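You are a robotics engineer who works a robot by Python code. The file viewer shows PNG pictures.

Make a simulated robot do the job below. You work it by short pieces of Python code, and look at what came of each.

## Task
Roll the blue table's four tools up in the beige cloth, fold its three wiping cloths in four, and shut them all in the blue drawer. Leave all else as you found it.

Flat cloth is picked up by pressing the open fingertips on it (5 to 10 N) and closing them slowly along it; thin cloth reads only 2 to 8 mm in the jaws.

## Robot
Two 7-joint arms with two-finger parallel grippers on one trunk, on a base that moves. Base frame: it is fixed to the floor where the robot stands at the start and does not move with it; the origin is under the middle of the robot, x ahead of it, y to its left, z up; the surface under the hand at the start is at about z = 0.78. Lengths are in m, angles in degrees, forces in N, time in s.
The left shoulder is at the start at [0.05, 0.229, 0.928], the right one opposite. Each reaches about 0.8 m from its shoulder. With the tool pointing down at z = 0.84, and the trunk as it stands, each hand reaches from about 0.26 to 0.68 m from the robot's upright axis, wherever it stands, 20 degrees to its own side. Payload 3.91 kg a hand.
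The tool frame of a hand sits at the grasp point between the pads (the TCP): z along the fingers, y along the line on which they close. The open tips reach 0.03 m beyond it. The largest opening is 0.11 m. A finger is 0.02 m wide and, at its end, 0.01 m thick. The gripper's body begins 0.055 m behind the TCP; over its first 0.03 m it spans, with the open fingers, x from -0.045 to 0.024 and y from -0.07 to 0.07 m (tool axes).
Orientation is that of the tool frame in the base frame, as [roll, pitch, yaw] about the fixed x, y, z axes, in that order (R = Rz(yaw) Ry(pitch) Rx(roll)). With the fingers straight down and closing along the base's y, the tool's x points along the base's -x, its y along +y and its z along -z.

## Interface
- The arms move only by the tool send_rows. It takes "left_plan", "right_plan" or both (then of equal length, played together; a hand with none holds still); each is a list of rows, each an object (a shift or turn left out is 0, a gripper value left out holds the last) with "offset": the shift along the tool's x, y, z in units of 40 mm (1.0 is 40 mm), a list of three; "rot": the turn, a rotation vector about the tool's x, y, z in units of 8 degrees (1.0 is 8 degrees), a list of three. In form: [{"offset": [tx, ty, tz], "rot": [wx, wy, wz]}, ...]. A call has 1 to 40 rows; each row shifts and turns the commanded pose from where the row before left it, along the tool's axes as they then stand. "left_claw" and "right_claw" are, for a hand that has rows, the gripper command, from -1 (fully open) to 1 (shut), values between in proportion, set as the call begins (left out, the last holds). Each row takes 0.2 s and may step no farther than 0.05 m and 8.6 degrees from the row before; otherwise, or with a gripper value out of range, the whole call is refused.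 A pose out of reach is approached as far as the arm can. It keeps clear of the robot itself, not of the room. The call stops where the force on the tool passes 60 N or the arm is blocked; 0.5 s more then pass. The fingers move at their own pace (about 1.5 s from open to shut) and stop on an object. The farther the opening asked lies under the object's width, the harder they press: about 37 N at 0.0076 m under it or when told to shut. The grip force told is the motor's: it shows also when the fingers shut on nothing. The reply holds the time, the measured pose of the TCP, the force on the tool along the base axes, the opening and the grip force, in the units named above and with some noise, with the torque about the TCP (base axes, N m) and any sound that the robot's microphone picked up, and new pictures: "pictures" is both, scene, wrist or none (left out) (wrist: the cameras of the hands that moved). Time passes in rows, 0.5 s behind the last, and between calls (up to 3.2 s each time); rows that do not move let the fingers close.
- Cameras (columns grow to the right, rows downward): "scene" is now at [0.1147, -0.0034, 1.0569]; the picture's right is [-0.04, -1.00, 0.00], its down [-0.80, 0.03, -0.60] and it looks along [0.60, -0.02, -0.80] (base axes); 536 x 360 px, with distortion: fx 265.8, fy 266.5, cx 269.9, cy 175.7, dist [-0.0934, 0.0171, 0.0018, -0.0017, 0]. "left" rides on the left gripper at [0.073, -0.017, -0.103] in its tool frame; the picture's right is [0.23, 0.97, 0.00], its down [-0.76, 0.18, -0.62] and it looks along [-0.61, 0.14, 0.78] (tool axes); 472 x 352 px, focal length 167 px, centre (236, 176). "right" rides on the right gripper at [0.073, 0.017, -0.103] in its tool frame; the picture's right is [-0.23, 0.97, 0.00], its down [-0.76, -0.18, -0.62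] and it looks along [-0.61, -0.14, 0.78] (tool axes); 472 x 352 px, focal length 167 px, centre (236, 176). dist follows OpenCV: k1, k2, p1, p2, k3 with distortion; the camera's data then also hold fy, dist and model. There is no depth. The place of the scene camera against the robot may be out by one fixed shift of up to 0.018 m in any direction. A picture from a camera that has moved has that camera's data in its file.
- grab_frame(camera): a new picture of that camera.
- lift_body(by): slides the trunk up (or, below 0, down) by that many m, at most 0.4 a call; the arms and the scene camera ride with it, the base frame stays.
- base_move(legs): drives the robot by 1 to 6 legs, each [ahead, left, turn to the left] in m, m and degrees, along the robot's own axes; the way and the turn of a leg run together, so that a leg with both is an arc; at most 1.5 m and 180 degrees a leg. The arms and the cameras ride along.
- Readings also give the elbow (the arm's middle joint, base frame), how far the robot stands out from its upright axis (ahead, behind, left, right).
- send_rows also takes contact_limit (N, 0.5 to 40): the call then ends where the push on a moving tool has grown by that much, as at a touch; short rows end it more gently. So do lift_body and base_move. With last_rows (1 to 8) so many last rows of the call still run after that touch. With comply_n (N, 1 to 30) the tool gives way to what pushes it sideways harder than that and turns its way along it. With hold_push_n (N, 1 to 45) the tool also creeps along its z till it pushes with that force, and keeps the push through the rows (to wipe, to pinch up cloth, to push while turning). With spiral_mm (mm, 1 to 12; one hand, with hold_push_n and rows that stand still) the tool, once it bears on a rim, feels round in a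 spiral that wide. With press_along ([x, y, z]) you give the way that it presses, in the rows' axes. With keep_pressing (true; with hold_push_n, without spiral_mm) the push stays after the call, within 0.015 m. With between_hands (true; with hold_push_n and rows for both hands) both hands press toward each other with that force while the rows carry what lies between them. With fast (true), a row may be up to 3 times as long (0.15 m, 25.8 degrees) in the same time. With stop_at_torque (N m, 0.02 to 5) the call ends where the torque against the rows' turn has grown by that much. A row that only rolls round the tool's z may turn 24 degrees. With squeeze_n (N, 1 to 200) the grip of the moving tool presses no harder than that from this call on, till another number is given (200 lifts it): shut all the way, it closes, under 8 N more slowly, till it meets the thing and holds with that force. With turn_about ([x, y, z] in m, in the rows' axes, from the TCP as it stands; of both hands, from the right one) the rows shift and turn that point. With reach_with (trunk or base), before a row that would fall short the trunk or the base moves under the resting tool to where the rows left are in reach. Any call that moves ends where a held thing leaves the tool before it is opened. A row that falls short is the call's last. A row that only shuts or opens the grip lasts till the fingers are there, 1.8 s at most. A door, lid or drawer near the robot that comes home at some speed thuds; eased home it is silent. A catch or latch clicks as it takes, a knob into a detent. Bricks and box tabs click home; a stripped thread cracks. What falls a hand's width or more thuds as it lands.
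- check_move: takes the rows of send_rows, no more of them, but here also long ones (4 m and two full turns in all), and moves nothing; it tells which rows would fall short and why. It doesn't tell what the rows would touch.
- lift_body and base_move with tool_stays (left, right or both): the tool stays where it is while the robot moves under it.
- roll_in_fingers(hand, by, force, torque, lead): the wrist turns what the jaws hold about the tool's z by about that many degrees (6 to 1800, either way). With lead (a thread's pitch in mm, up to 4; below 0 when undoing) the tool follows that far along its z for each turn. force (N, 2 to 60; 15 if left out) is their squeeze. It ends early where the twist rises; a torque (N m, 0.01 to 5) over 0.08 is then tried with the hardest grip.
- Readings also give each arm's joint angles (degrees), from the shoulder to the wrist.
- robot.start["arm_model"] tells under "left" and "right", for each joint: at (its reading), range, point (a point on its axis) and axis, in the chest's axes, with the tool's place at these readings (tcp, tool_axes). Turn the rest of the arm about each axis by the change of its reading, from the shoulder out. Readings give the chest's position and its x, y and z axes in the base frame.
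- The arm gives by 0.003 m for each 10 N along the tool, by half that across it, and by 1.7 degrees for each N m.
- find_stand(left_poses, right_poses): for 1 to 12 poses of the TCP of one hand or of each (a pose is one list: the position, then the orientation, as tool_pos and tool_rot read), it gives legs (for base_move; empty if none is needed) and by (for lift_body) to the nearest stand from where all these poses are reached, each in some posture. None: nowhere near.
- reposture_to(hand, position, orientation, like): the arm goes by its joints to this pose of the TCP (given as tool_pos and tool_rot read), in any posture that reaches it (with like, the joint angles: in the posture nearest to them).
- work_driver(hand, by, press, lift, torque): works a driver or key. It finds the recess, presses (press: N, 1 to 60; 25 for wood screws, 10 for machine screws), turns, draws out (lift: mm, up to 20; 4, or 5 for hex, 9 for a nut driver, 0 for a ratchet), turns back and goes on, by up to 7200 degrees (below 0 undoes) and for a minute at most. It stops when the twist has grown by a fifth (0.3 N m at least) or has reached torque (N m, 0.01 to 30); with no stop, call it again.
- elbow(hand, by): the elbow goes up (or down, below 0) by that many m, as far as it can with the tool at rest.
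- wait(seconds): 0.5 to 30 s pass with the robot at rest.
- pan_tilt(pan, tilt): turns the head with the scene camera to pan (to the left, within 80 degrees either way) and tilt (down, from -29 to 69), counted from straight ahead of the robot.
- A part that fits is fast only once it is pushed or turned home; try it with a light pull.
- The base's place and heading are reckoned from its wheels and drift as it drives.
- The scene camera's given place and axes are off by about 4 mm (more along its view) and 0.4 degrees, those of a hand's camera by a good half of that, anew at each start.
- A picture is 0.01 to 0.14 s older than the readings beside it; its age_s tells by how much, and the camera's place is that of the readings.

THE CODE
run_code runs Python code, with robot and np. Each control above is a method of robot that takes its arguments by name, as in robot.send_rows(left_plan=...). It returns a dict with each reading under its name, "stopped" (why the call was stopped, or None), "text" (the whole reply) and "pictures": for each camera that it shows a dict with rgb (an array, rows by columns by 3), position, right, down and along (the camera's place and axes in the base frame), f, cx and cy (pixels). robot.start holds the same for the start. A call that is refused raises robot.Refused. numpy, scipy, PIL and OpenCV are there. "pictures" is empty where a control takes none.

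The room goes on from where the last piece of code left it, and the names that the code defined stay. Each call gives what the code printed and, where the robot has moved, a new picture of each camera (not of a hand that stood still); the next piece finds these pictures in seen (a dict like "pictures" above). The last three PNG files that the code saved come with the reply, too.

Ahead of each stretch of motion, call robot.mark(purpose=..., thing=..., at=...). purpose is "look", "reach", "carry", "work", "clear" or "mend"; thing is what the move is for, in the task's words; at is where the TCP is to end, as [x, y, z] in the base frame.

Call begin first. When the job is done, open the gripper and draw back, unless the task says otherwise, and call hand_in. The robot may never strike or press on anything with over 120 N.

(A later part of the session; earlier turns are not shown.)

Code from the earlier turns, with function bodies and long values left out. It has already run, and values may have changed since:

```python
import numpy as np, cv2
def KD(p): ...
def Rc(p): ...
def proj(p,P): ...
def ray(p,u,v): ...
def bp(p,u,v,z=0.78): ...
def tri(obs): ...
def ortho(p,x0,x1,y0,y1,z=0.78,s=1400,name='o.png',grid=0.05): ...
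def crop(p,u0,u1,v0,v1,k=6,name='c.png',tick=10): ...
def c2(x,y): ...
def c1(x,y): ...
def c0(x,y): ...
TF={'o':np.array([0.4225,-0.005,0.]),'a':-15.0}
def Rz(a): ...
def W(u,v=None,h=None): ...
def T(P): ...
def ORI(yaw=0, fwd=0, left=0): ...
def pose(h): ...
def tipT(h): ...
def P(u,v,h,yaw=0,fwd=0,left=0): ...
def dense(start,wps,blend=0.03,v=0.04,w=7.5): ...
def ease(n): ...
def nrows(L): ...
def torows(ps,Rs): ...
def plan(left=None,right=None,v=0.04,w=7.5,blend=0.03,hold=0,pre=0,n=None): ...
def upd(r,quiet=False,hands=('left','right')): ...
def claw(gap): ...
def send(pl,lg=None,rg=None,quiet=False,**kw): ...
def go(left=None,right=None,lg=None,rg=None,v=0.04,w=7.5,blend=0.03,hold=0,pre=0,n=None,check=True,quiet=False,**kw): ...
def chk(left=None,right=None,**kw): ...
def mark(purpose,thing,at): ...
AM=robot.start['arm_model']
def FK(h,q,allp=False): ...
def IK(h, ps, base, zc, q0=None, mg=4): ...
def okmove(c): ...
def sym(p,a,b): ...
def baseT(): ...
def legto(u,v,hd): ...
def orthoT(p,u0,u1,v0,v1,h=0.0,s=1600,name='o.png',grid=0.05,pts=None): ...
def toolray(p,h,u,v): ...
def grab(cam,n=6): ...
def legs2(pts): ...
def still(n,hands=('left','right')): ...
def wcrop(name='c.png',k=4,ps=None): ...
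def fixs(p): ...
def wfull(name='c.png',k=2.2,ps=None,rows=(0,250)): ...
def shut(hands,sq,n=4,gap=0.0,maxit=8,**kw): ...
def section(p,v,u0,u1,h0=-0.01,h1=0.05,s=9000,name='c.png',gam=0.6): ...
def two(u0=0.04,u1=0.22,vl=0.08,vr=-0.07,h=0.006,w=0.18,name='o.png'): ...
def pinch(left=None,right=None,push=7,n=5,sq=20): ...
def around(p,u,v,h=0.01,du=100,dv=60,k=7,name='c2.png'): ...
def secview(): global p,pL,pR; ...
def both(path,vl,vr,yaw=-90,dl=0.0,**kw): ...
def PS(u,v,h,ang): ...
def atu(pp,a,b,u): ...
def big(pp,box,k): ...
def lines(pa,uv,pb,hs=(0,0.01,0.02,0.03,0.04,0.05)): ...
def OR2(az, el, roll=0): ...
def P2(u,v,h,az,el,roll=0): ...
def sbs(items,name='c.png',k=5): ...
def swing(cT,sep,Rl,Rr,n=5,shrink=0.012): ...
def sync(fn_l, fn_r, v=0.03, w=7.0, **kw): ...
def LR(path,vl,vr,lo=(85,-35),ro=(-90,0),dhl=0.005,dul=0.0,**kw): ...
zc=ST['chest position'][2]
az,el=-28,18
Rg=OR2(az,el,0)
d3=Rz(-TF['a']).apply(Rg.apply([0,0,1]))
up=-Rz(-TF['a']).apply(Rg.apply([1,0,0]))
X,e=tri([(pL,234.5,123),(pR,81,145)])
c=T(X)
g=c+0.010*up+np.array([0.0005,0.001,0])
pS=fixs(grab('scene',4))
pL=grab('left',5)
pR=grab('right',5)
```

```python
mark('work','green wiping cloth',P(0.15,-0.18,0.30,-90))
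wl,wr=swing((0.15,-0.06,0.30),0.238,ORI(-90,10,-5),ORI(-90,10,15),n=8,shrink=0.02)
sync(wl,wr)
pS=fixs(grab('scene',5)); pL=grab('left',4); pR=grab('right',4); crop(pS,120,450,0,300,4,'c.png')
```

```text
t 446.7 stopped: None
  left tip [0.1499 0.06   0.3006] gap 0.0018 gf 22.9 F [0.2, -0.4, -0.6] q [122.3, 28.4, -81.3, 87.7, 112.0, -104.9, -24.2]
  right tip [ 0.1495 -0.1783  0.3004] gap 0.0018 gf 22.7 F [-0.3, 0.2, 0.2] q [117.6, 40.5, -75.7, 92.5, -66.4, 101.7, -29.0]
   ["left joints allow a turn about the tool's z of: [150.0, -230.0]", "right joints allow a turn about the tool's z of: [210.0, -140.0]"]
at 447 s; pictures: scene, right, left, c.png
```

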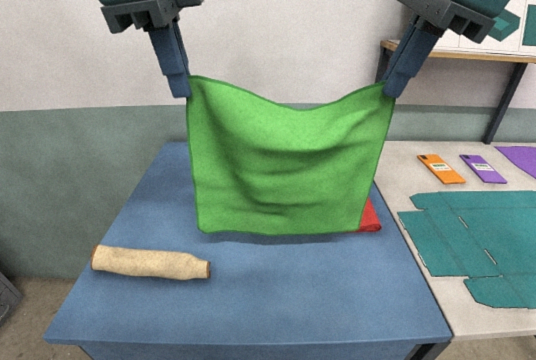

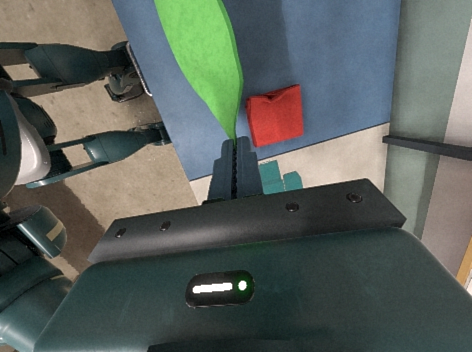

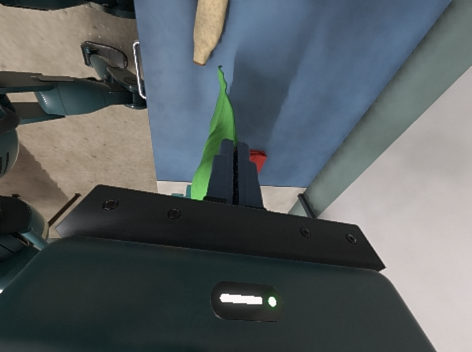

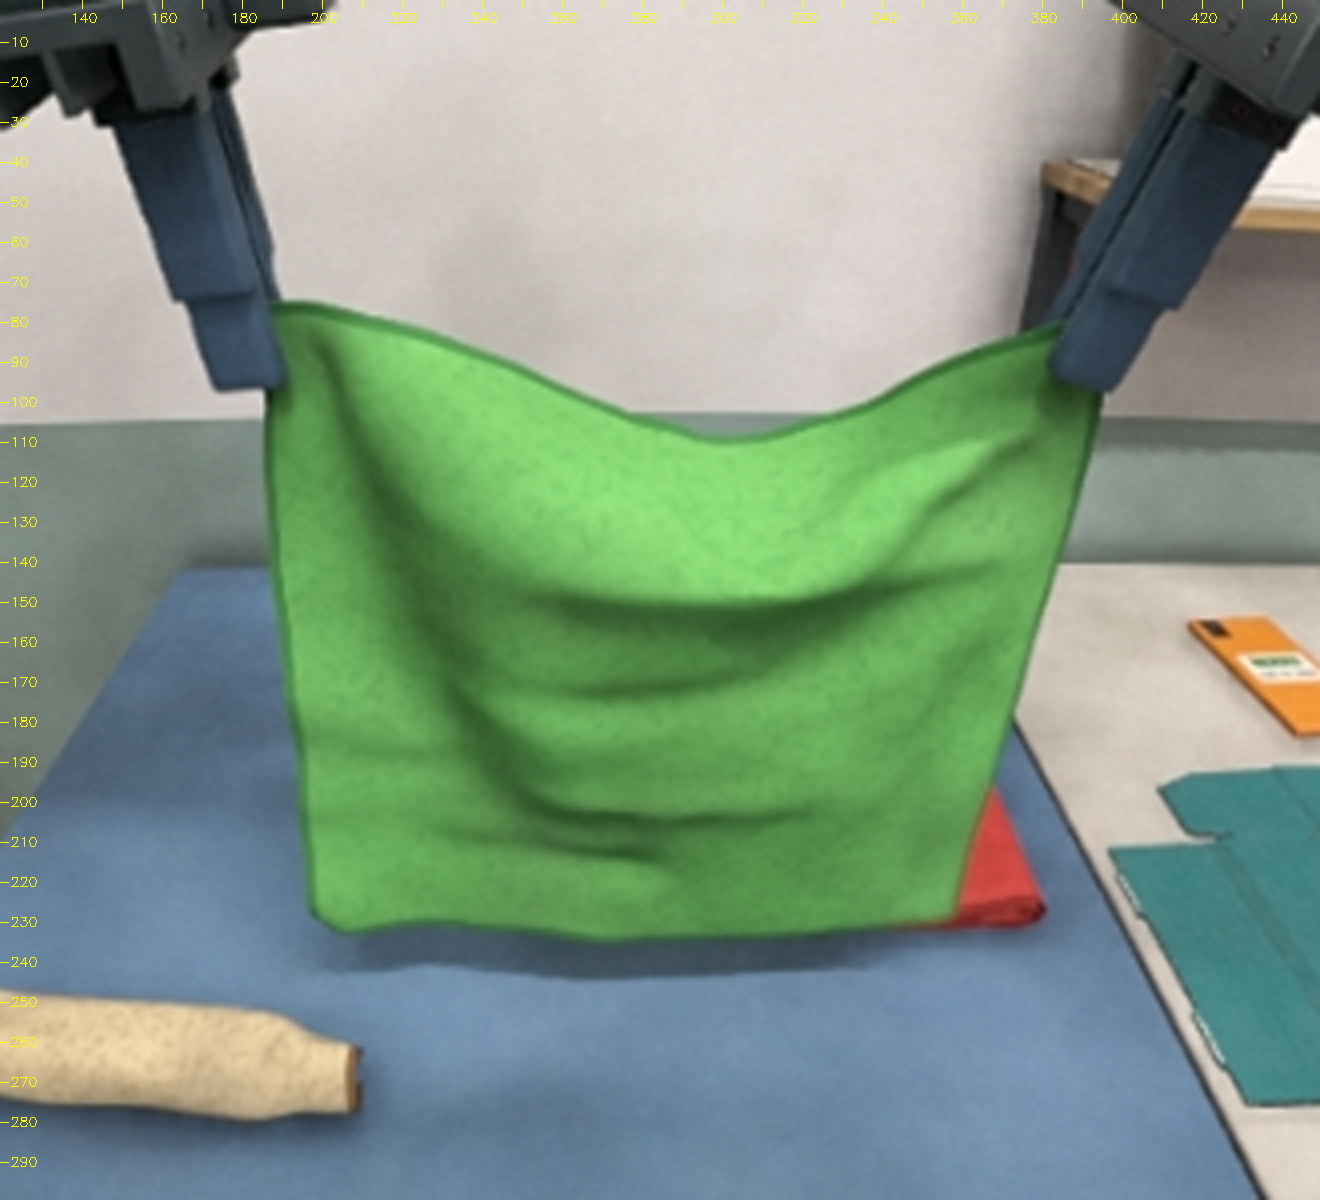

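```python
for nm,a in {'BL':(197.5,229),'BL2':(205,233),'BM':(280,234),'BR':(357.5,231),'TLhem':(187,75),'TL':(186,97),'TR':(395,98),'TRhem':(385,80),'sag':(303,110)}.items(): print(nm,atu(pS,*a,0.143))
X,e=tri([(pS,198,229),(pL,220,66)]); print(T(X),e)
sbs([(pL,X,40,40),(pS,X,40,40)],k=8)
```

```text
BL [0.143  0.0779 0.0831]
BL2 [0.143  0.0672 0.0739]
BM [ 0.143  -0.0538  0.0714]
BR [ 0.143  -0.1798  0.0763]
TLhem [0.143  0.053  0.3206]
TL [0.143  0.0582 0.2959]
TR [ 0.143  -0.1831  0.2957]
TRhem [ 0.143  -0.1663  0.3161]
sag [ 0.143  -0.0762  0.2795]
[0.1506 0.0776 0.077 ] [np.float64(0.00238337432594681), np.float64(0.002383374325946808)]
at 447 s; pictures: c.png
```

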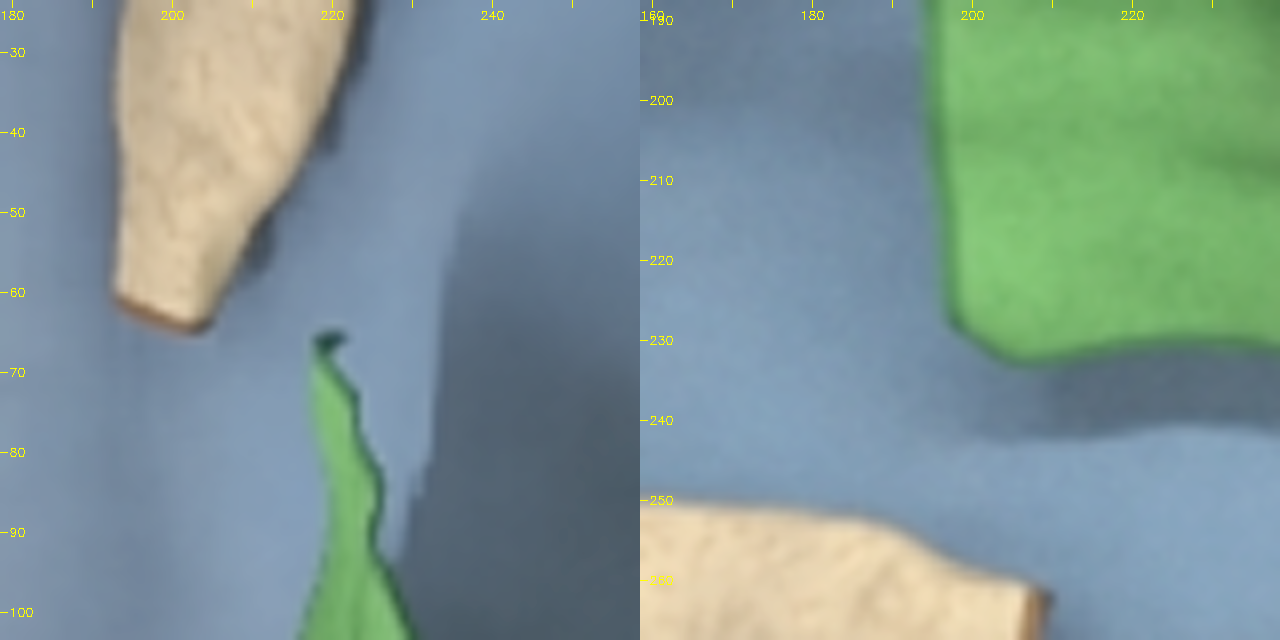

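```python
mark("work","green wiping cloth",P(0.217,-0.243,0.075,-90))
r=upd(robot.base_move(legs=legs2([(-0.338,-0.088,0)])),True); print(baseT(),tipT('left'),tipT('right'))
GL=dict(lo=(-90,-5),ro=(-90,15),dhl=-0.003)
LR([(0.04,0.275,4),(-0.018,0.245,0),(-0.018,0.19,-4)],0.008,-0.243,v=0.022,quiet=True,**GL)
LR([(0.02,0.178,-8),(0.075,0.15,-12),(0.145,0.108,-14),(0.215,0.075,-14)],0.008,-0.243,v=0.018,**GL)
r=upd(robot.pan_tilt(pan=-4,tilt=48),True)
pS=fixs(grab('scene',6)); pL=grab('left',4); pR=grab('right',4); orthoT(pS,-0.02,0.26,-0.3,0.08,h=0.002,s=3000,grid=0.02);
```

```text
[-0.3391 -0.0947  0.1   ] [0.1054 0.0043 0.3003] [ 0.1055 -0.2335  0.2999]
t 457.2 stopped: None
  left tip [0.2147 0.0067 0.0705] gap 0.0018 gf 22.8 F [0.1, 0.1, -0.1] q [97.4, 12.9, -95.7, 49.9, 110.5, -99.9, -52.2]
  right tip [ 0.2148 -0.2414  0.0727] gap 0.0018 gf 22.4 F [-0.5, 0.1, 0.2] q [93.1, 25.0, -86.9, 55.5, -69.8, 99.3, -56.9]
   ["left joints allow a turn about the tool's z of: [120.0, -230.0]", "right joints allow a turn about the tool's z of: [240.0, -110.0]"]
at 458 s; pictures: scene, right, left, o.png
```

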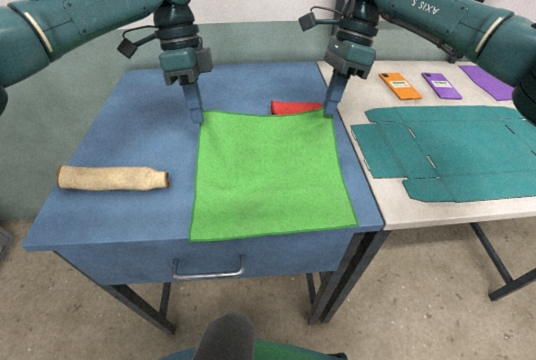

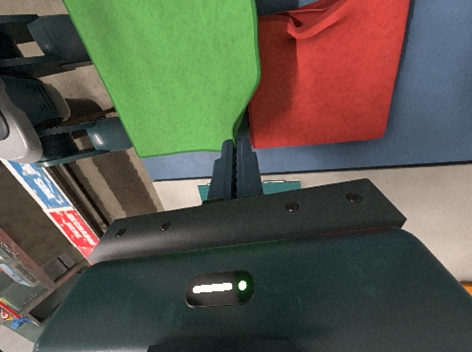

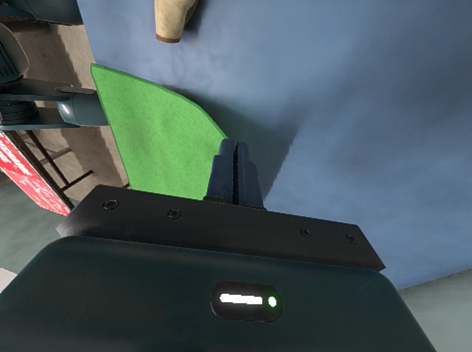

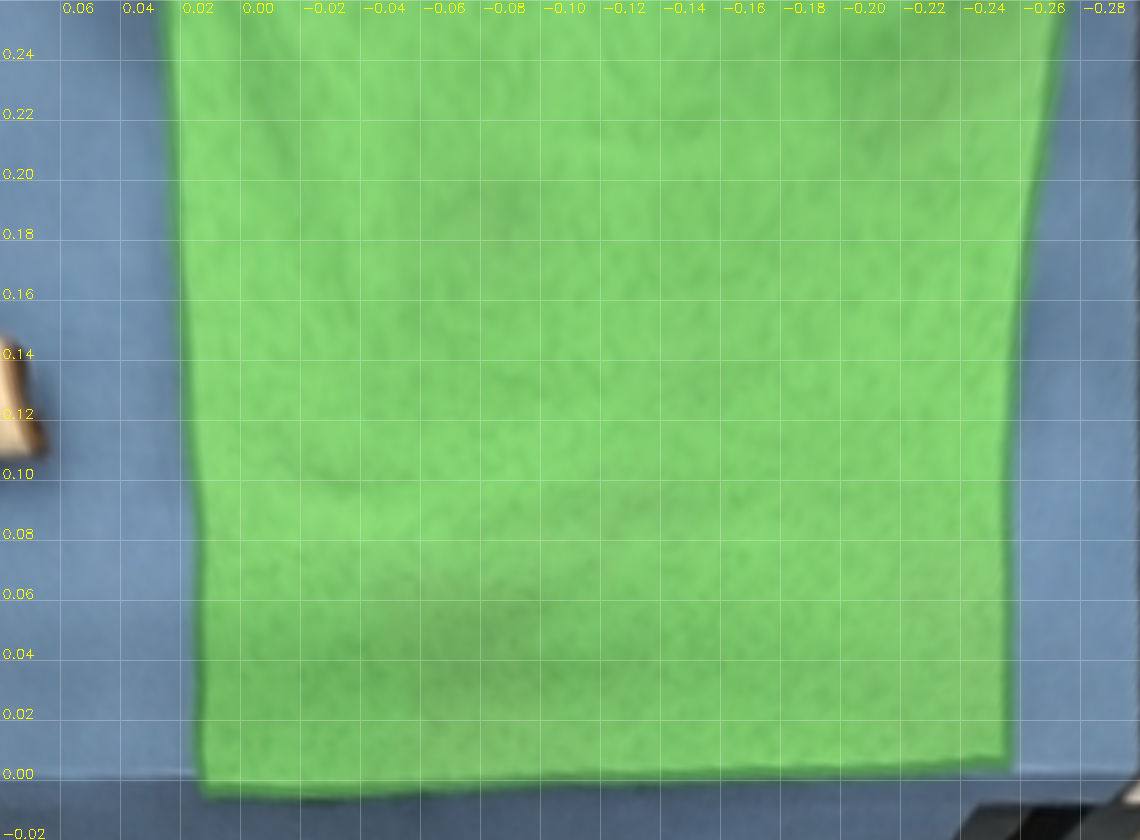

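```python
def GG(path,vl=0.008,vr=-0.245,dul=0.005,dhl=-0.003,ll=-5,lr=15,**kw):
    return sync([P(u+dul,vl,h+dhl,-90,f,ll) for u,h,f in path],[P(u,vr,h,-90,f,lr) for u,h,f in path],**kw)
GG([(0.247,0.074,-14)],v=0.014,quiet=True)
pS=fixs(grab('scene',5)); pL=grab('left',4); pR=grab('right',4)
a=orthoT(pS,-0.02,0.2,-0.3,0.08,h=0.002,s=3000,grid=0.02)
two(u0=0.0,u1=0.16,vl=-0.08,vr=-0.3,h=0.002,w=0.16,name='o2.png')
```

```text
at 460 s; pictures: scene, right, left, o.png, o2.png
```

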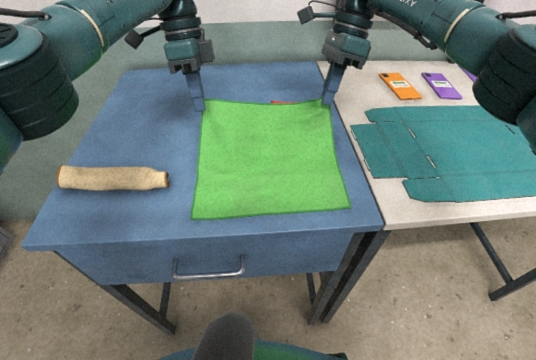

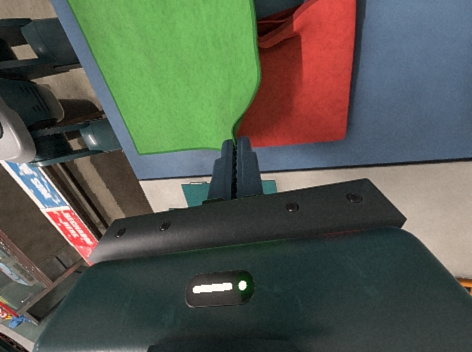

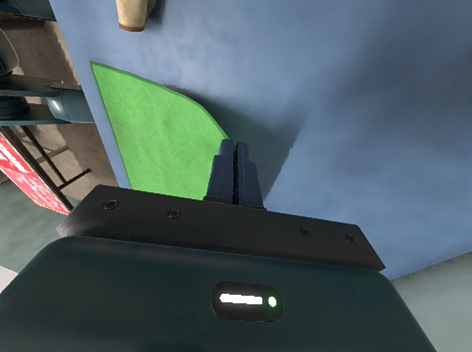

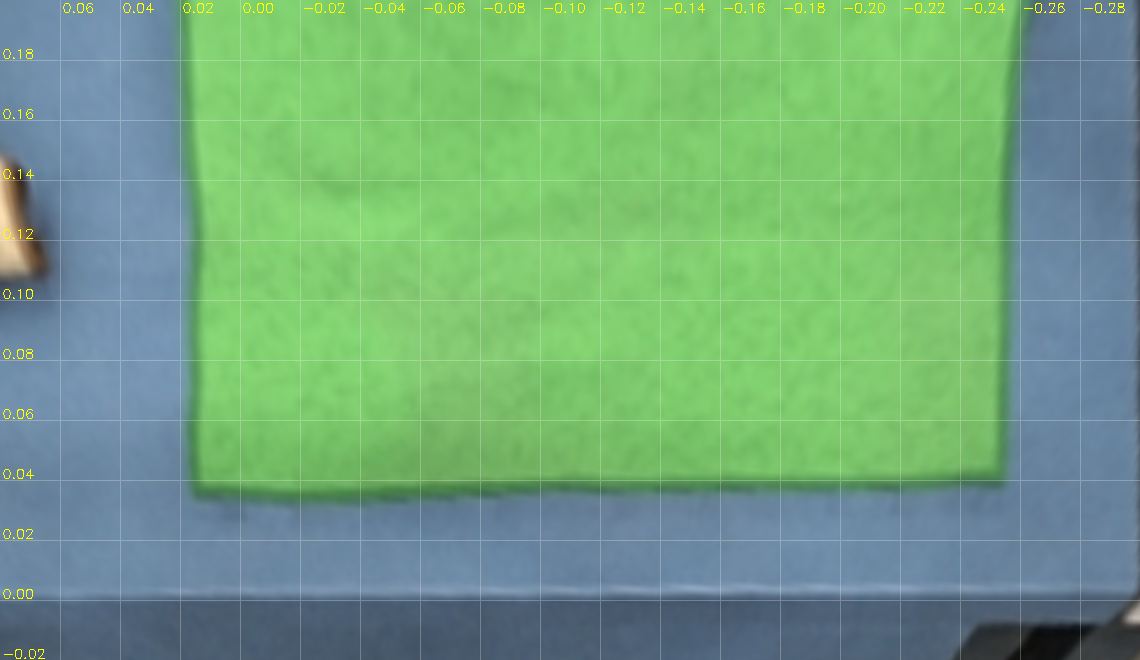

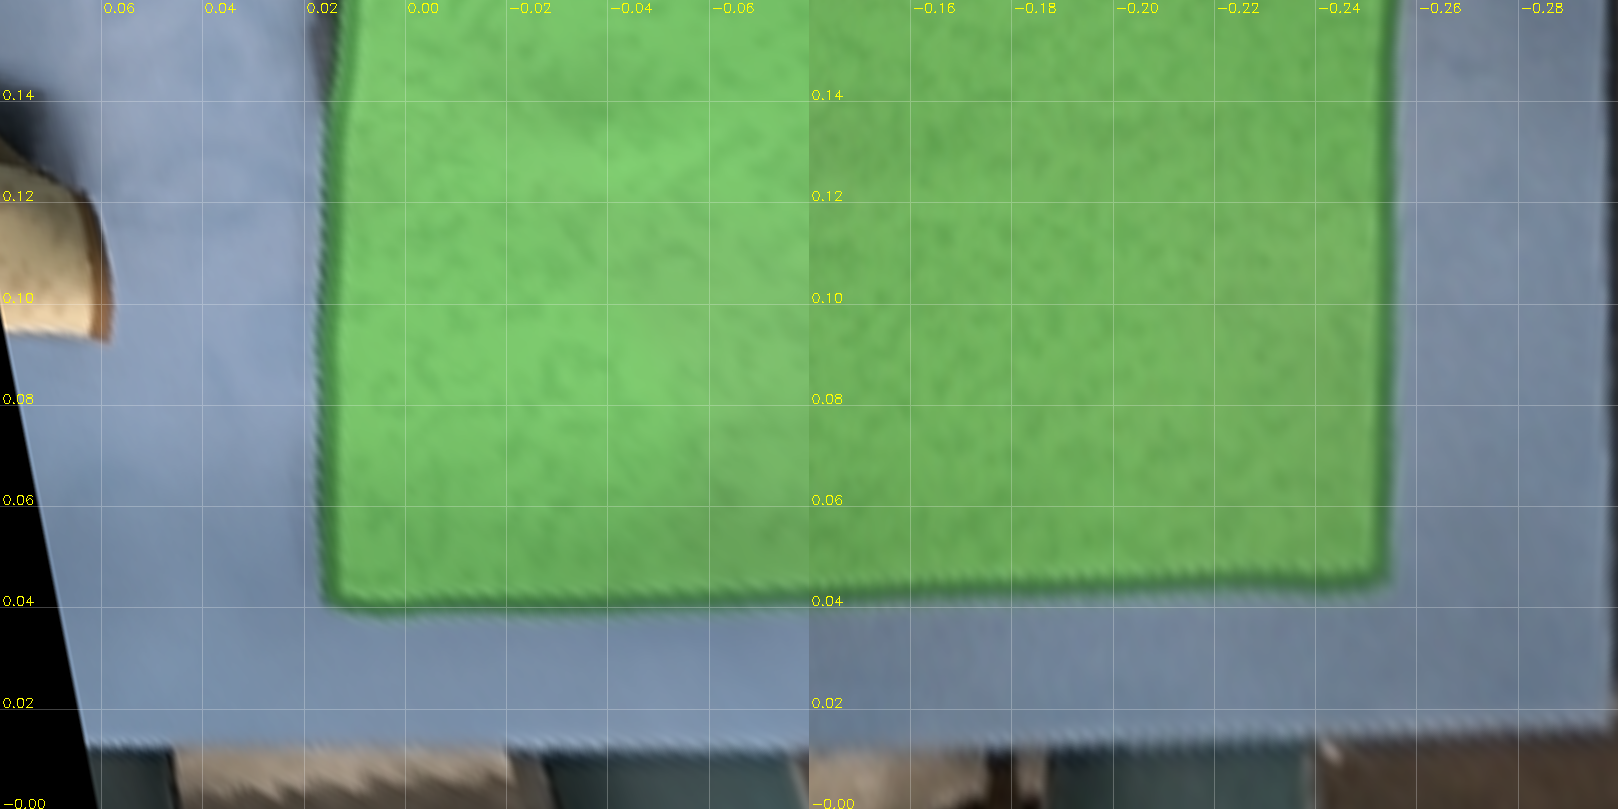

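```python
path=[(0.215,0.088,-4),(0.165,0.094,10),(0.118,0.072,24),(0.082,0.036,35)]
n=len(path)
sync([P(u-0.003*(i+1)/n+0.004*(1-(i+1)/n),0.008+0.005*(i+1)/n,h-0.002,-90,f,-5) for i,(u,h,f) in enumerate(path)],[P(u,-0.245-0.002*(i+1)/n,h,-90,f,15-5*(i+1)/n) for i,(u,h,f) in enumerate(path)],v=0.018)
pS=fixs(grab('scene',5)); pL=grab('left',4); pR=grab('right',4)
crop(pS,150,400,110,250,6,'s.png'); wfull('w.png')
```

```text
t 463.5 stopped: None
  left tip [0.0779 0.0122 0.0335] gap 0.0018 gf 22.3 F [0.8, -1.1, -0.6] q [103.1, 39.8, -108.4, 136.3, 53.5, -76.6, 14.3]
  right tip [ 0.0812 -0.2467  0.0367] gap 0.0018 gf 22.4 F [-0.3, 0.1, 0.6] q [90.1, 59.2, -95.4, 139.6, -128.0, 72.1, -2.9]
   ["left joints allow a turn about the tool's z of: [210.0, -200.0]", "right joints allow a turn about the tool's z of: [220.0, -190.0]"]
at 464 s; pictures: scene, right, left, s.png, w.png
```

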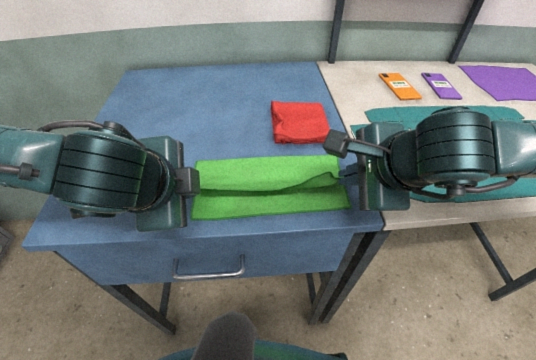

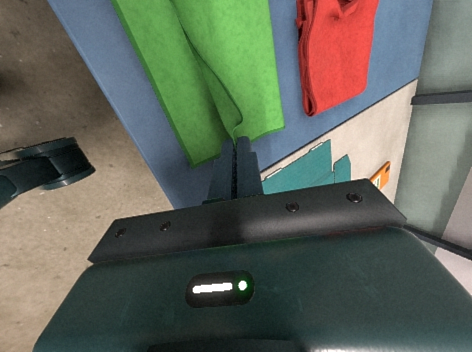

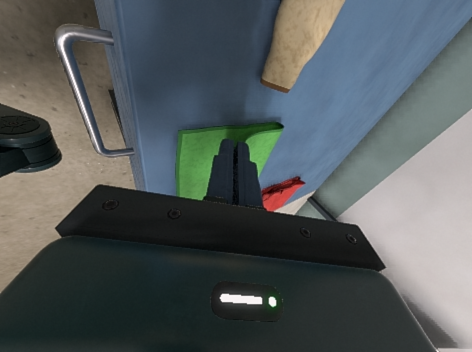

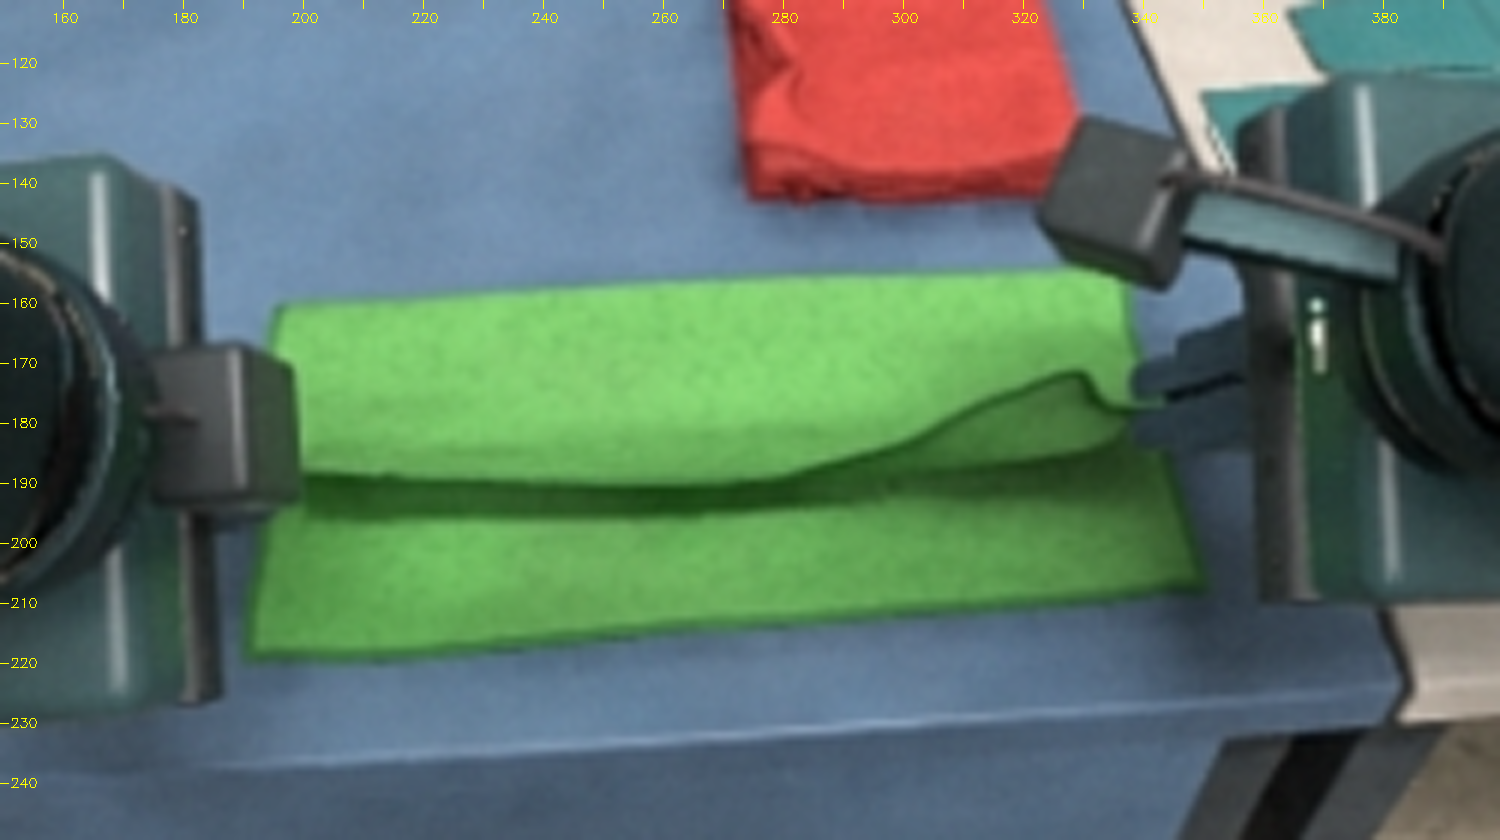

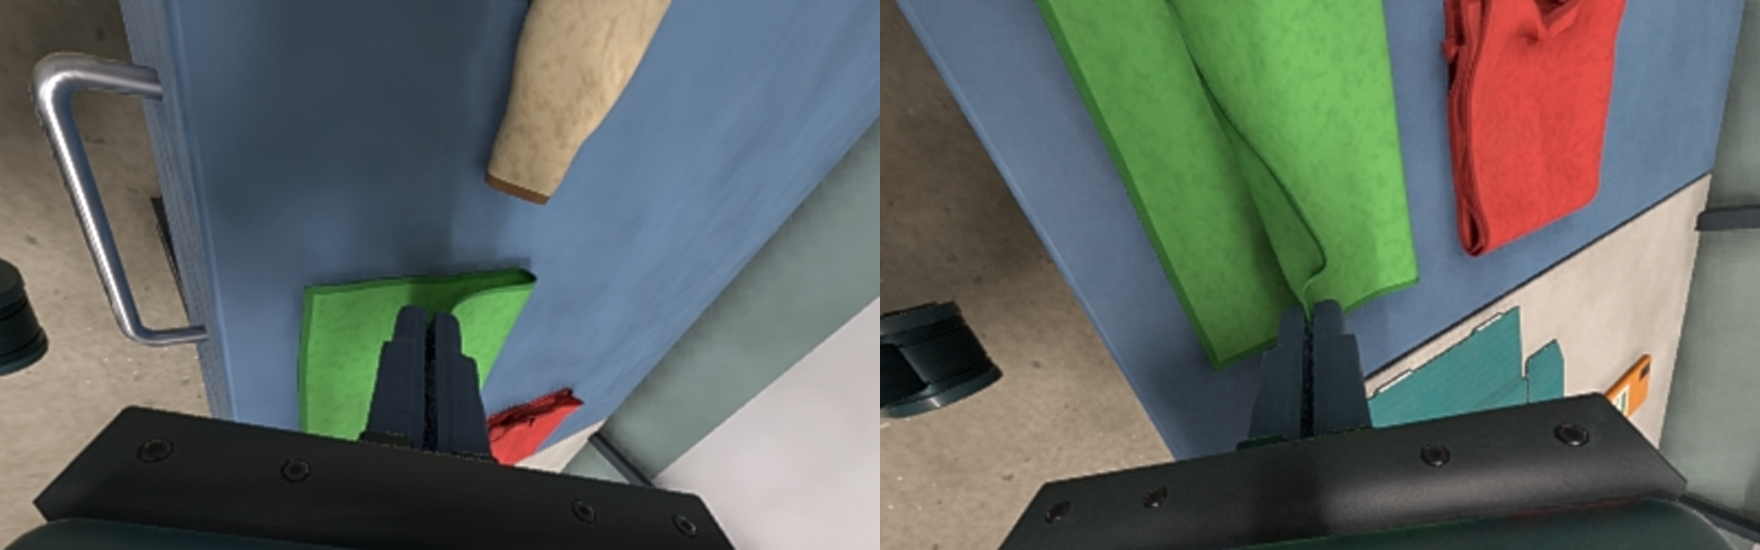

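```python
sync([P(0.066,0.015,0.02,-90,31,-3),P(0.057,0.017,0.0125,-90,27,-2)],[P(0.069,-0.251,0.021,-90,30,6),P(0.060,-0.253,0.0135,-90,26,4)],v=0.009,w=4)
pS=fixs(grab('scene',5)); pL=grab('left',4); pR=grab('right',4)
crop(pS,150,400,110,250,6,'s.png'); wcrop('w.png')
```

```text
t 465.1 stopped: None
  left tip [0.0572 0.0172 0.0124] gap 0.0018 gf 23.1 F [0.5, -3.0, -0.5] q [102.0, 38.2, -108.7, 134.6, 61.2, -77.4, 11.7]
  right tip [ 0.0603 -0.2528  0.0135] gap 0.0018 gf 22.0 F [-0.3, 2.0, 0.6] q [91.1, 54.7, -97.6, 137.4, -120.3, 78.6, -3.2]
   ["left joints allow a turn about the tool's z of: [200.0, -190.0]", "right joints allow a turn about the tool's z of: [200.0, -190.0]"]
at 465 s; pictures: scene, right, left, s.png, w.png
```

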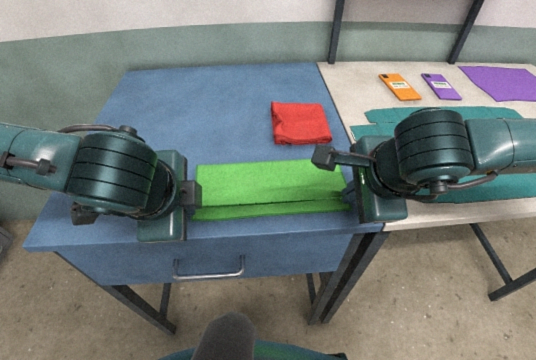

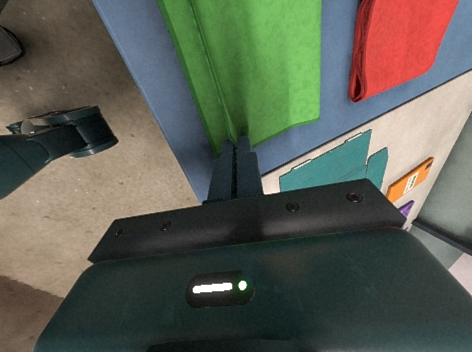

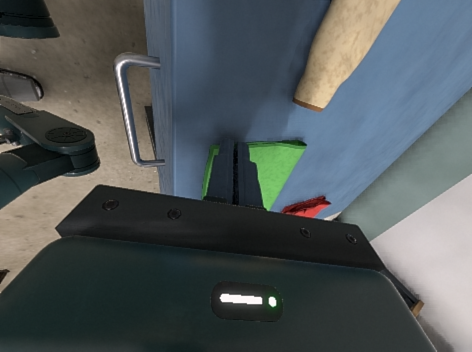

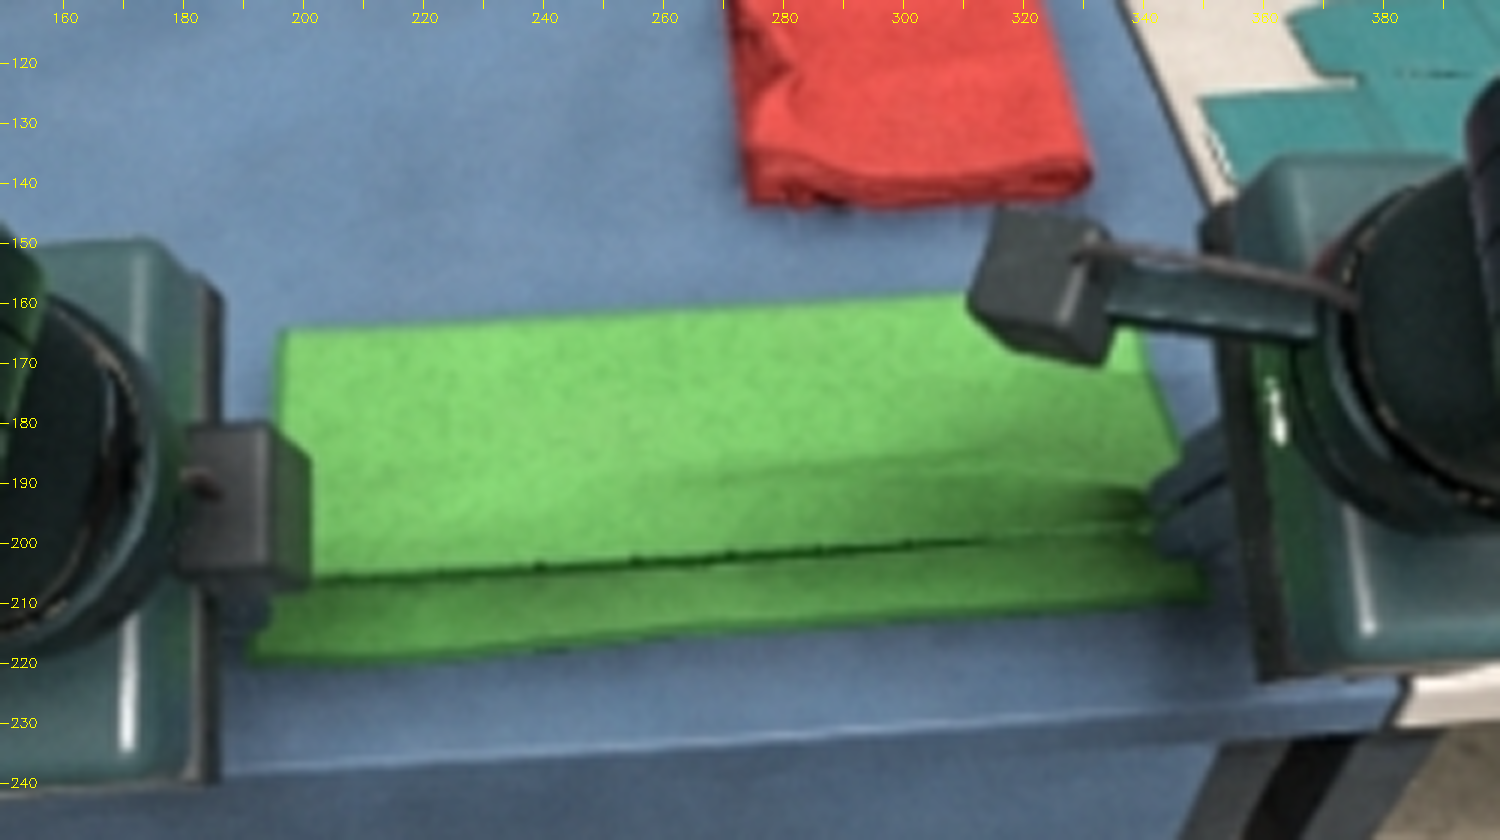

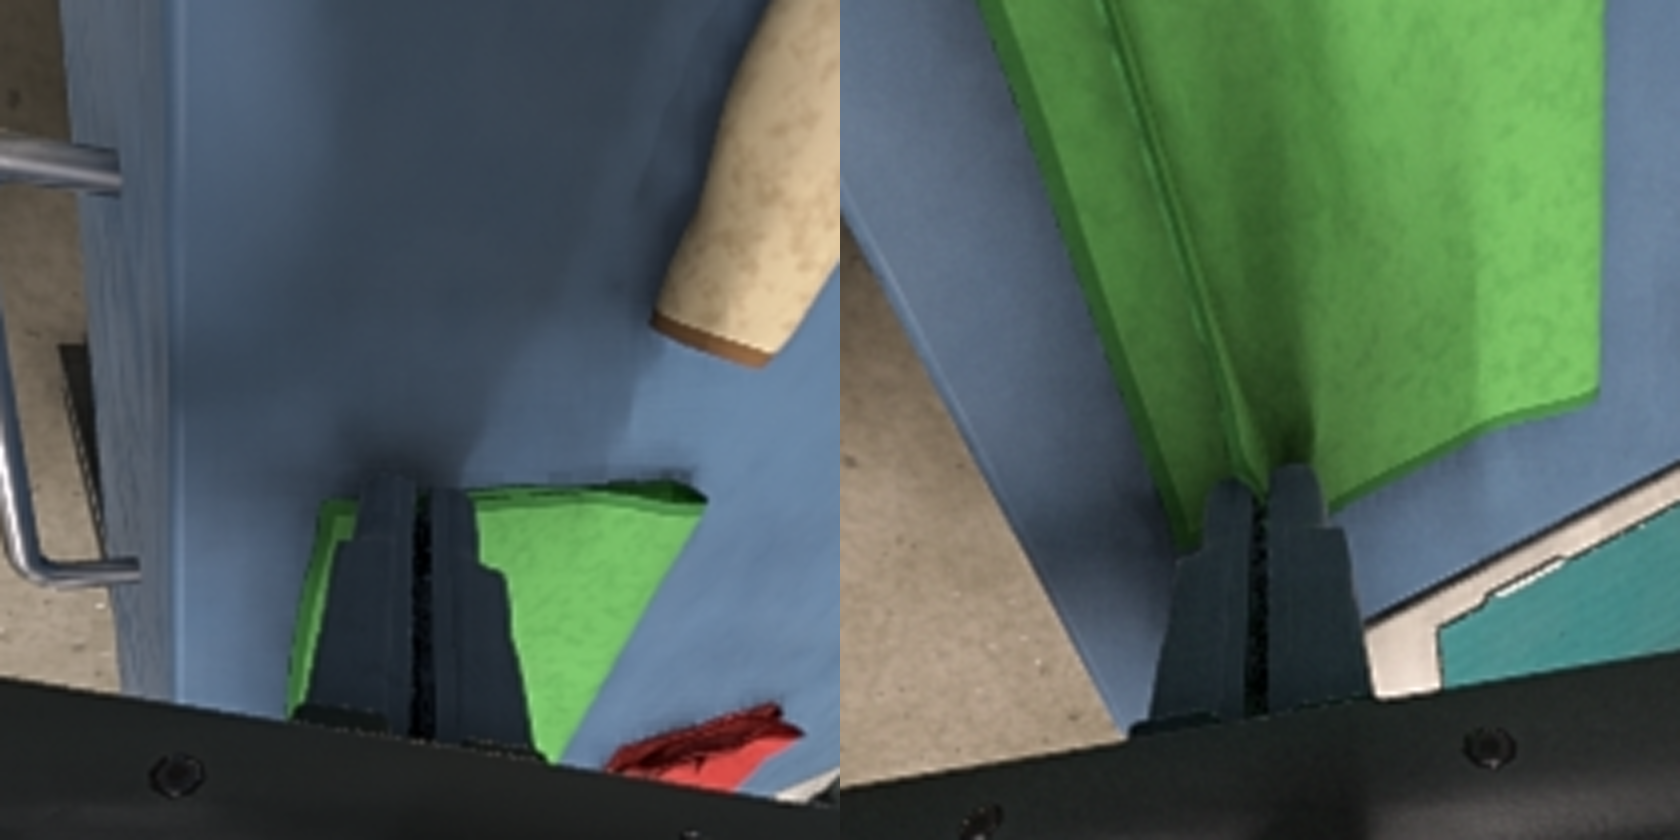

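```python
mark("clear","green wiping cloth",P(0.045,-0.275,0.03,-90,10))
sync([P(0.056,0.016,0.012,-90,20,-2)],[P(0.059,-0.252,0.013,-90,20,4)],w=4,lg=0.016,rg=0.016,squeeze_n=200,quiet=True)
sync([P(0.046,0.022,0.0105,-90,10,-2),P(0.040,0.036,0.013,-90,6,-2),P(0.04,0.05,0.045,-90,4,-2)],[P(0.049,-0.258,0.0105,-90,10,4),P(0.043,-0.274,0.013,-90,6,4),P(0.05,-0.282,0.045,-90,4,4)],v=0.012,w=6,quiet=True)
mark("reach","green wiping cloth",P(0.104,-0.241,0.003,-1))
go(left=[P(0.05,0.12,0.09,-80,4),P(0.06,0.24,0.11,-70,5)],right=[P(0.09,-0.26,0.055,-45),P(0.112,-0.243,0.035,-1,0,2)],rg=0.038,lg=0.04,v=0.03,w=8.4,blend=0.015)
pS=fixs(grab('scene',5)); pL=grab('left',4); pR=grab('right',5)
crop(pS,150,400,110,250,6,'s.png'); orthoT(pR,0.02,0.18,-0.3,-0.12,h=0.002,s=5000,grid=0.02);
```

```text
t 470.8 stopped: None
  left tip [0.0596 0.2405 0.11  ] gap 0.04 gf 0.0 F [0.3, -0.2, -0.4] q [116.0, 72.8, -101.6, 115.8, 99.5, -95.2, -27.1]
  right tip [ 0.1117 -0.2432  0.0343] gap 0.0378 gf 0.0 F [-0.9, -0.4, 0.3] q [93.8, 41.3, -91.4, 104.0, -85.7, 88.5, -116.4]
   ["left joints allow a turn about the tool's z of: [140.0, -200.0]", "right joints allow a turn about the tool's z of: [290.0, -50.0]"]
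at 471 s; pictures: scene, right, left, s.png, o.png
```

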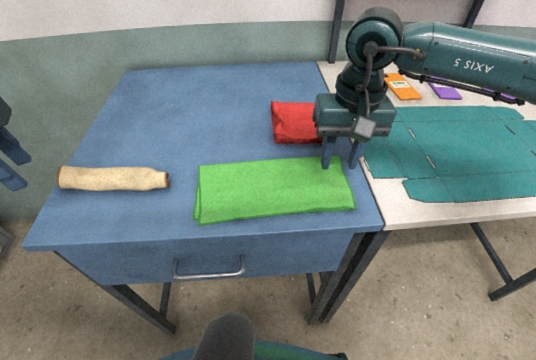

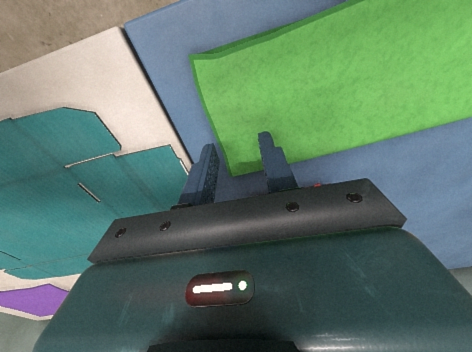

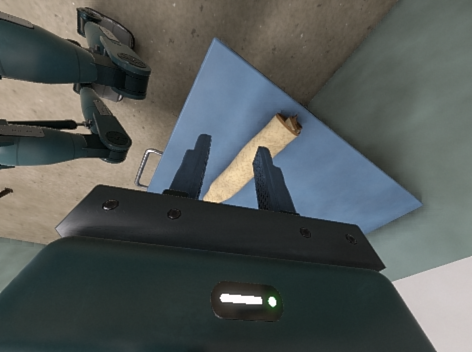

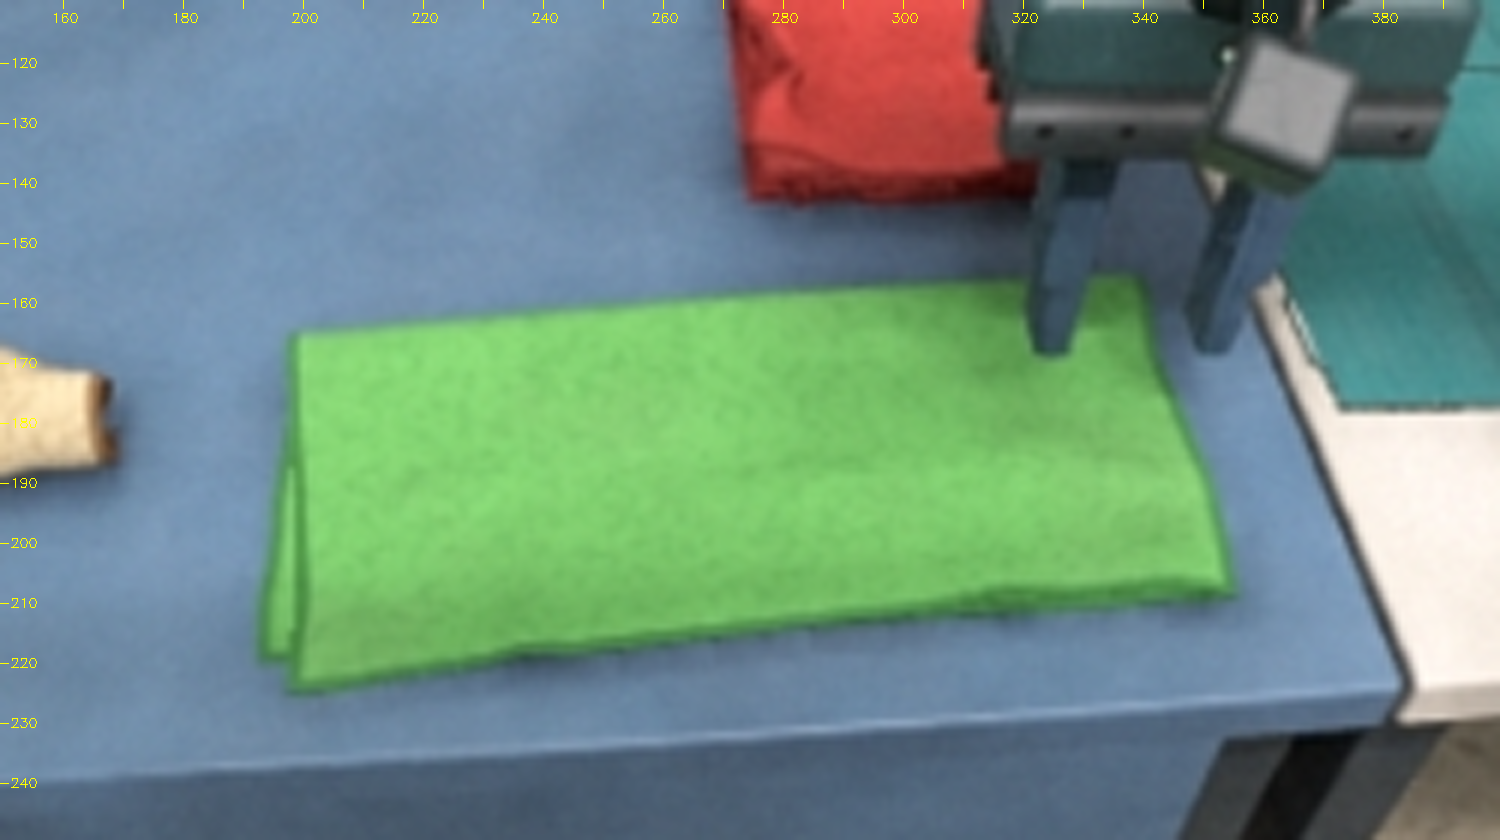

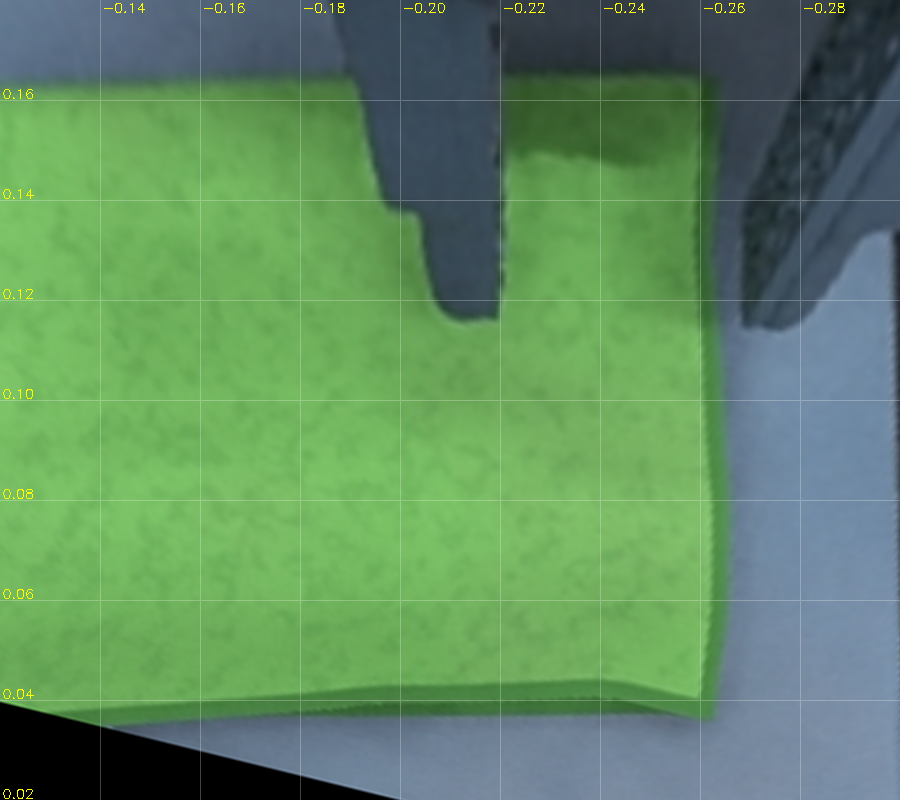

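```python
pinch(right=[P(0.104,-0.248,0.02,-1,0,2.5),P(0.101,-0.249,0.003,-1,0,2.5)],push=8,n=8)
send(still(2,['right']),rg=0,squeeze_n=40)
pR=grab('right',5); pS=fixs(grab('scene',5)); sbs([(pR,W(0.08,-0.24,0.01),70,60),(pS,W(0.1,-0.2,0.01),70,60)],k=5)
```

```text
shut [('right', 0.0097, 7.9, array([ 0.1019, -0.2477,  0.0018]), [0.1, 0.4, 7.8])]
t 478.2 stopped: None
  right tip [ 0.1016 -0.2481  0.0018] gap 0.0032 gf 36.8 F [-0.7, -2.0, 10.6] q [90.2, 43.5, -92.8, 107.3, -89.9, 84.7, -115.1]
   ["right joints allow a turn about the tool's z of: [280.0, -50.0]"]
at 478 s; pictures: scene, right, c.png
```

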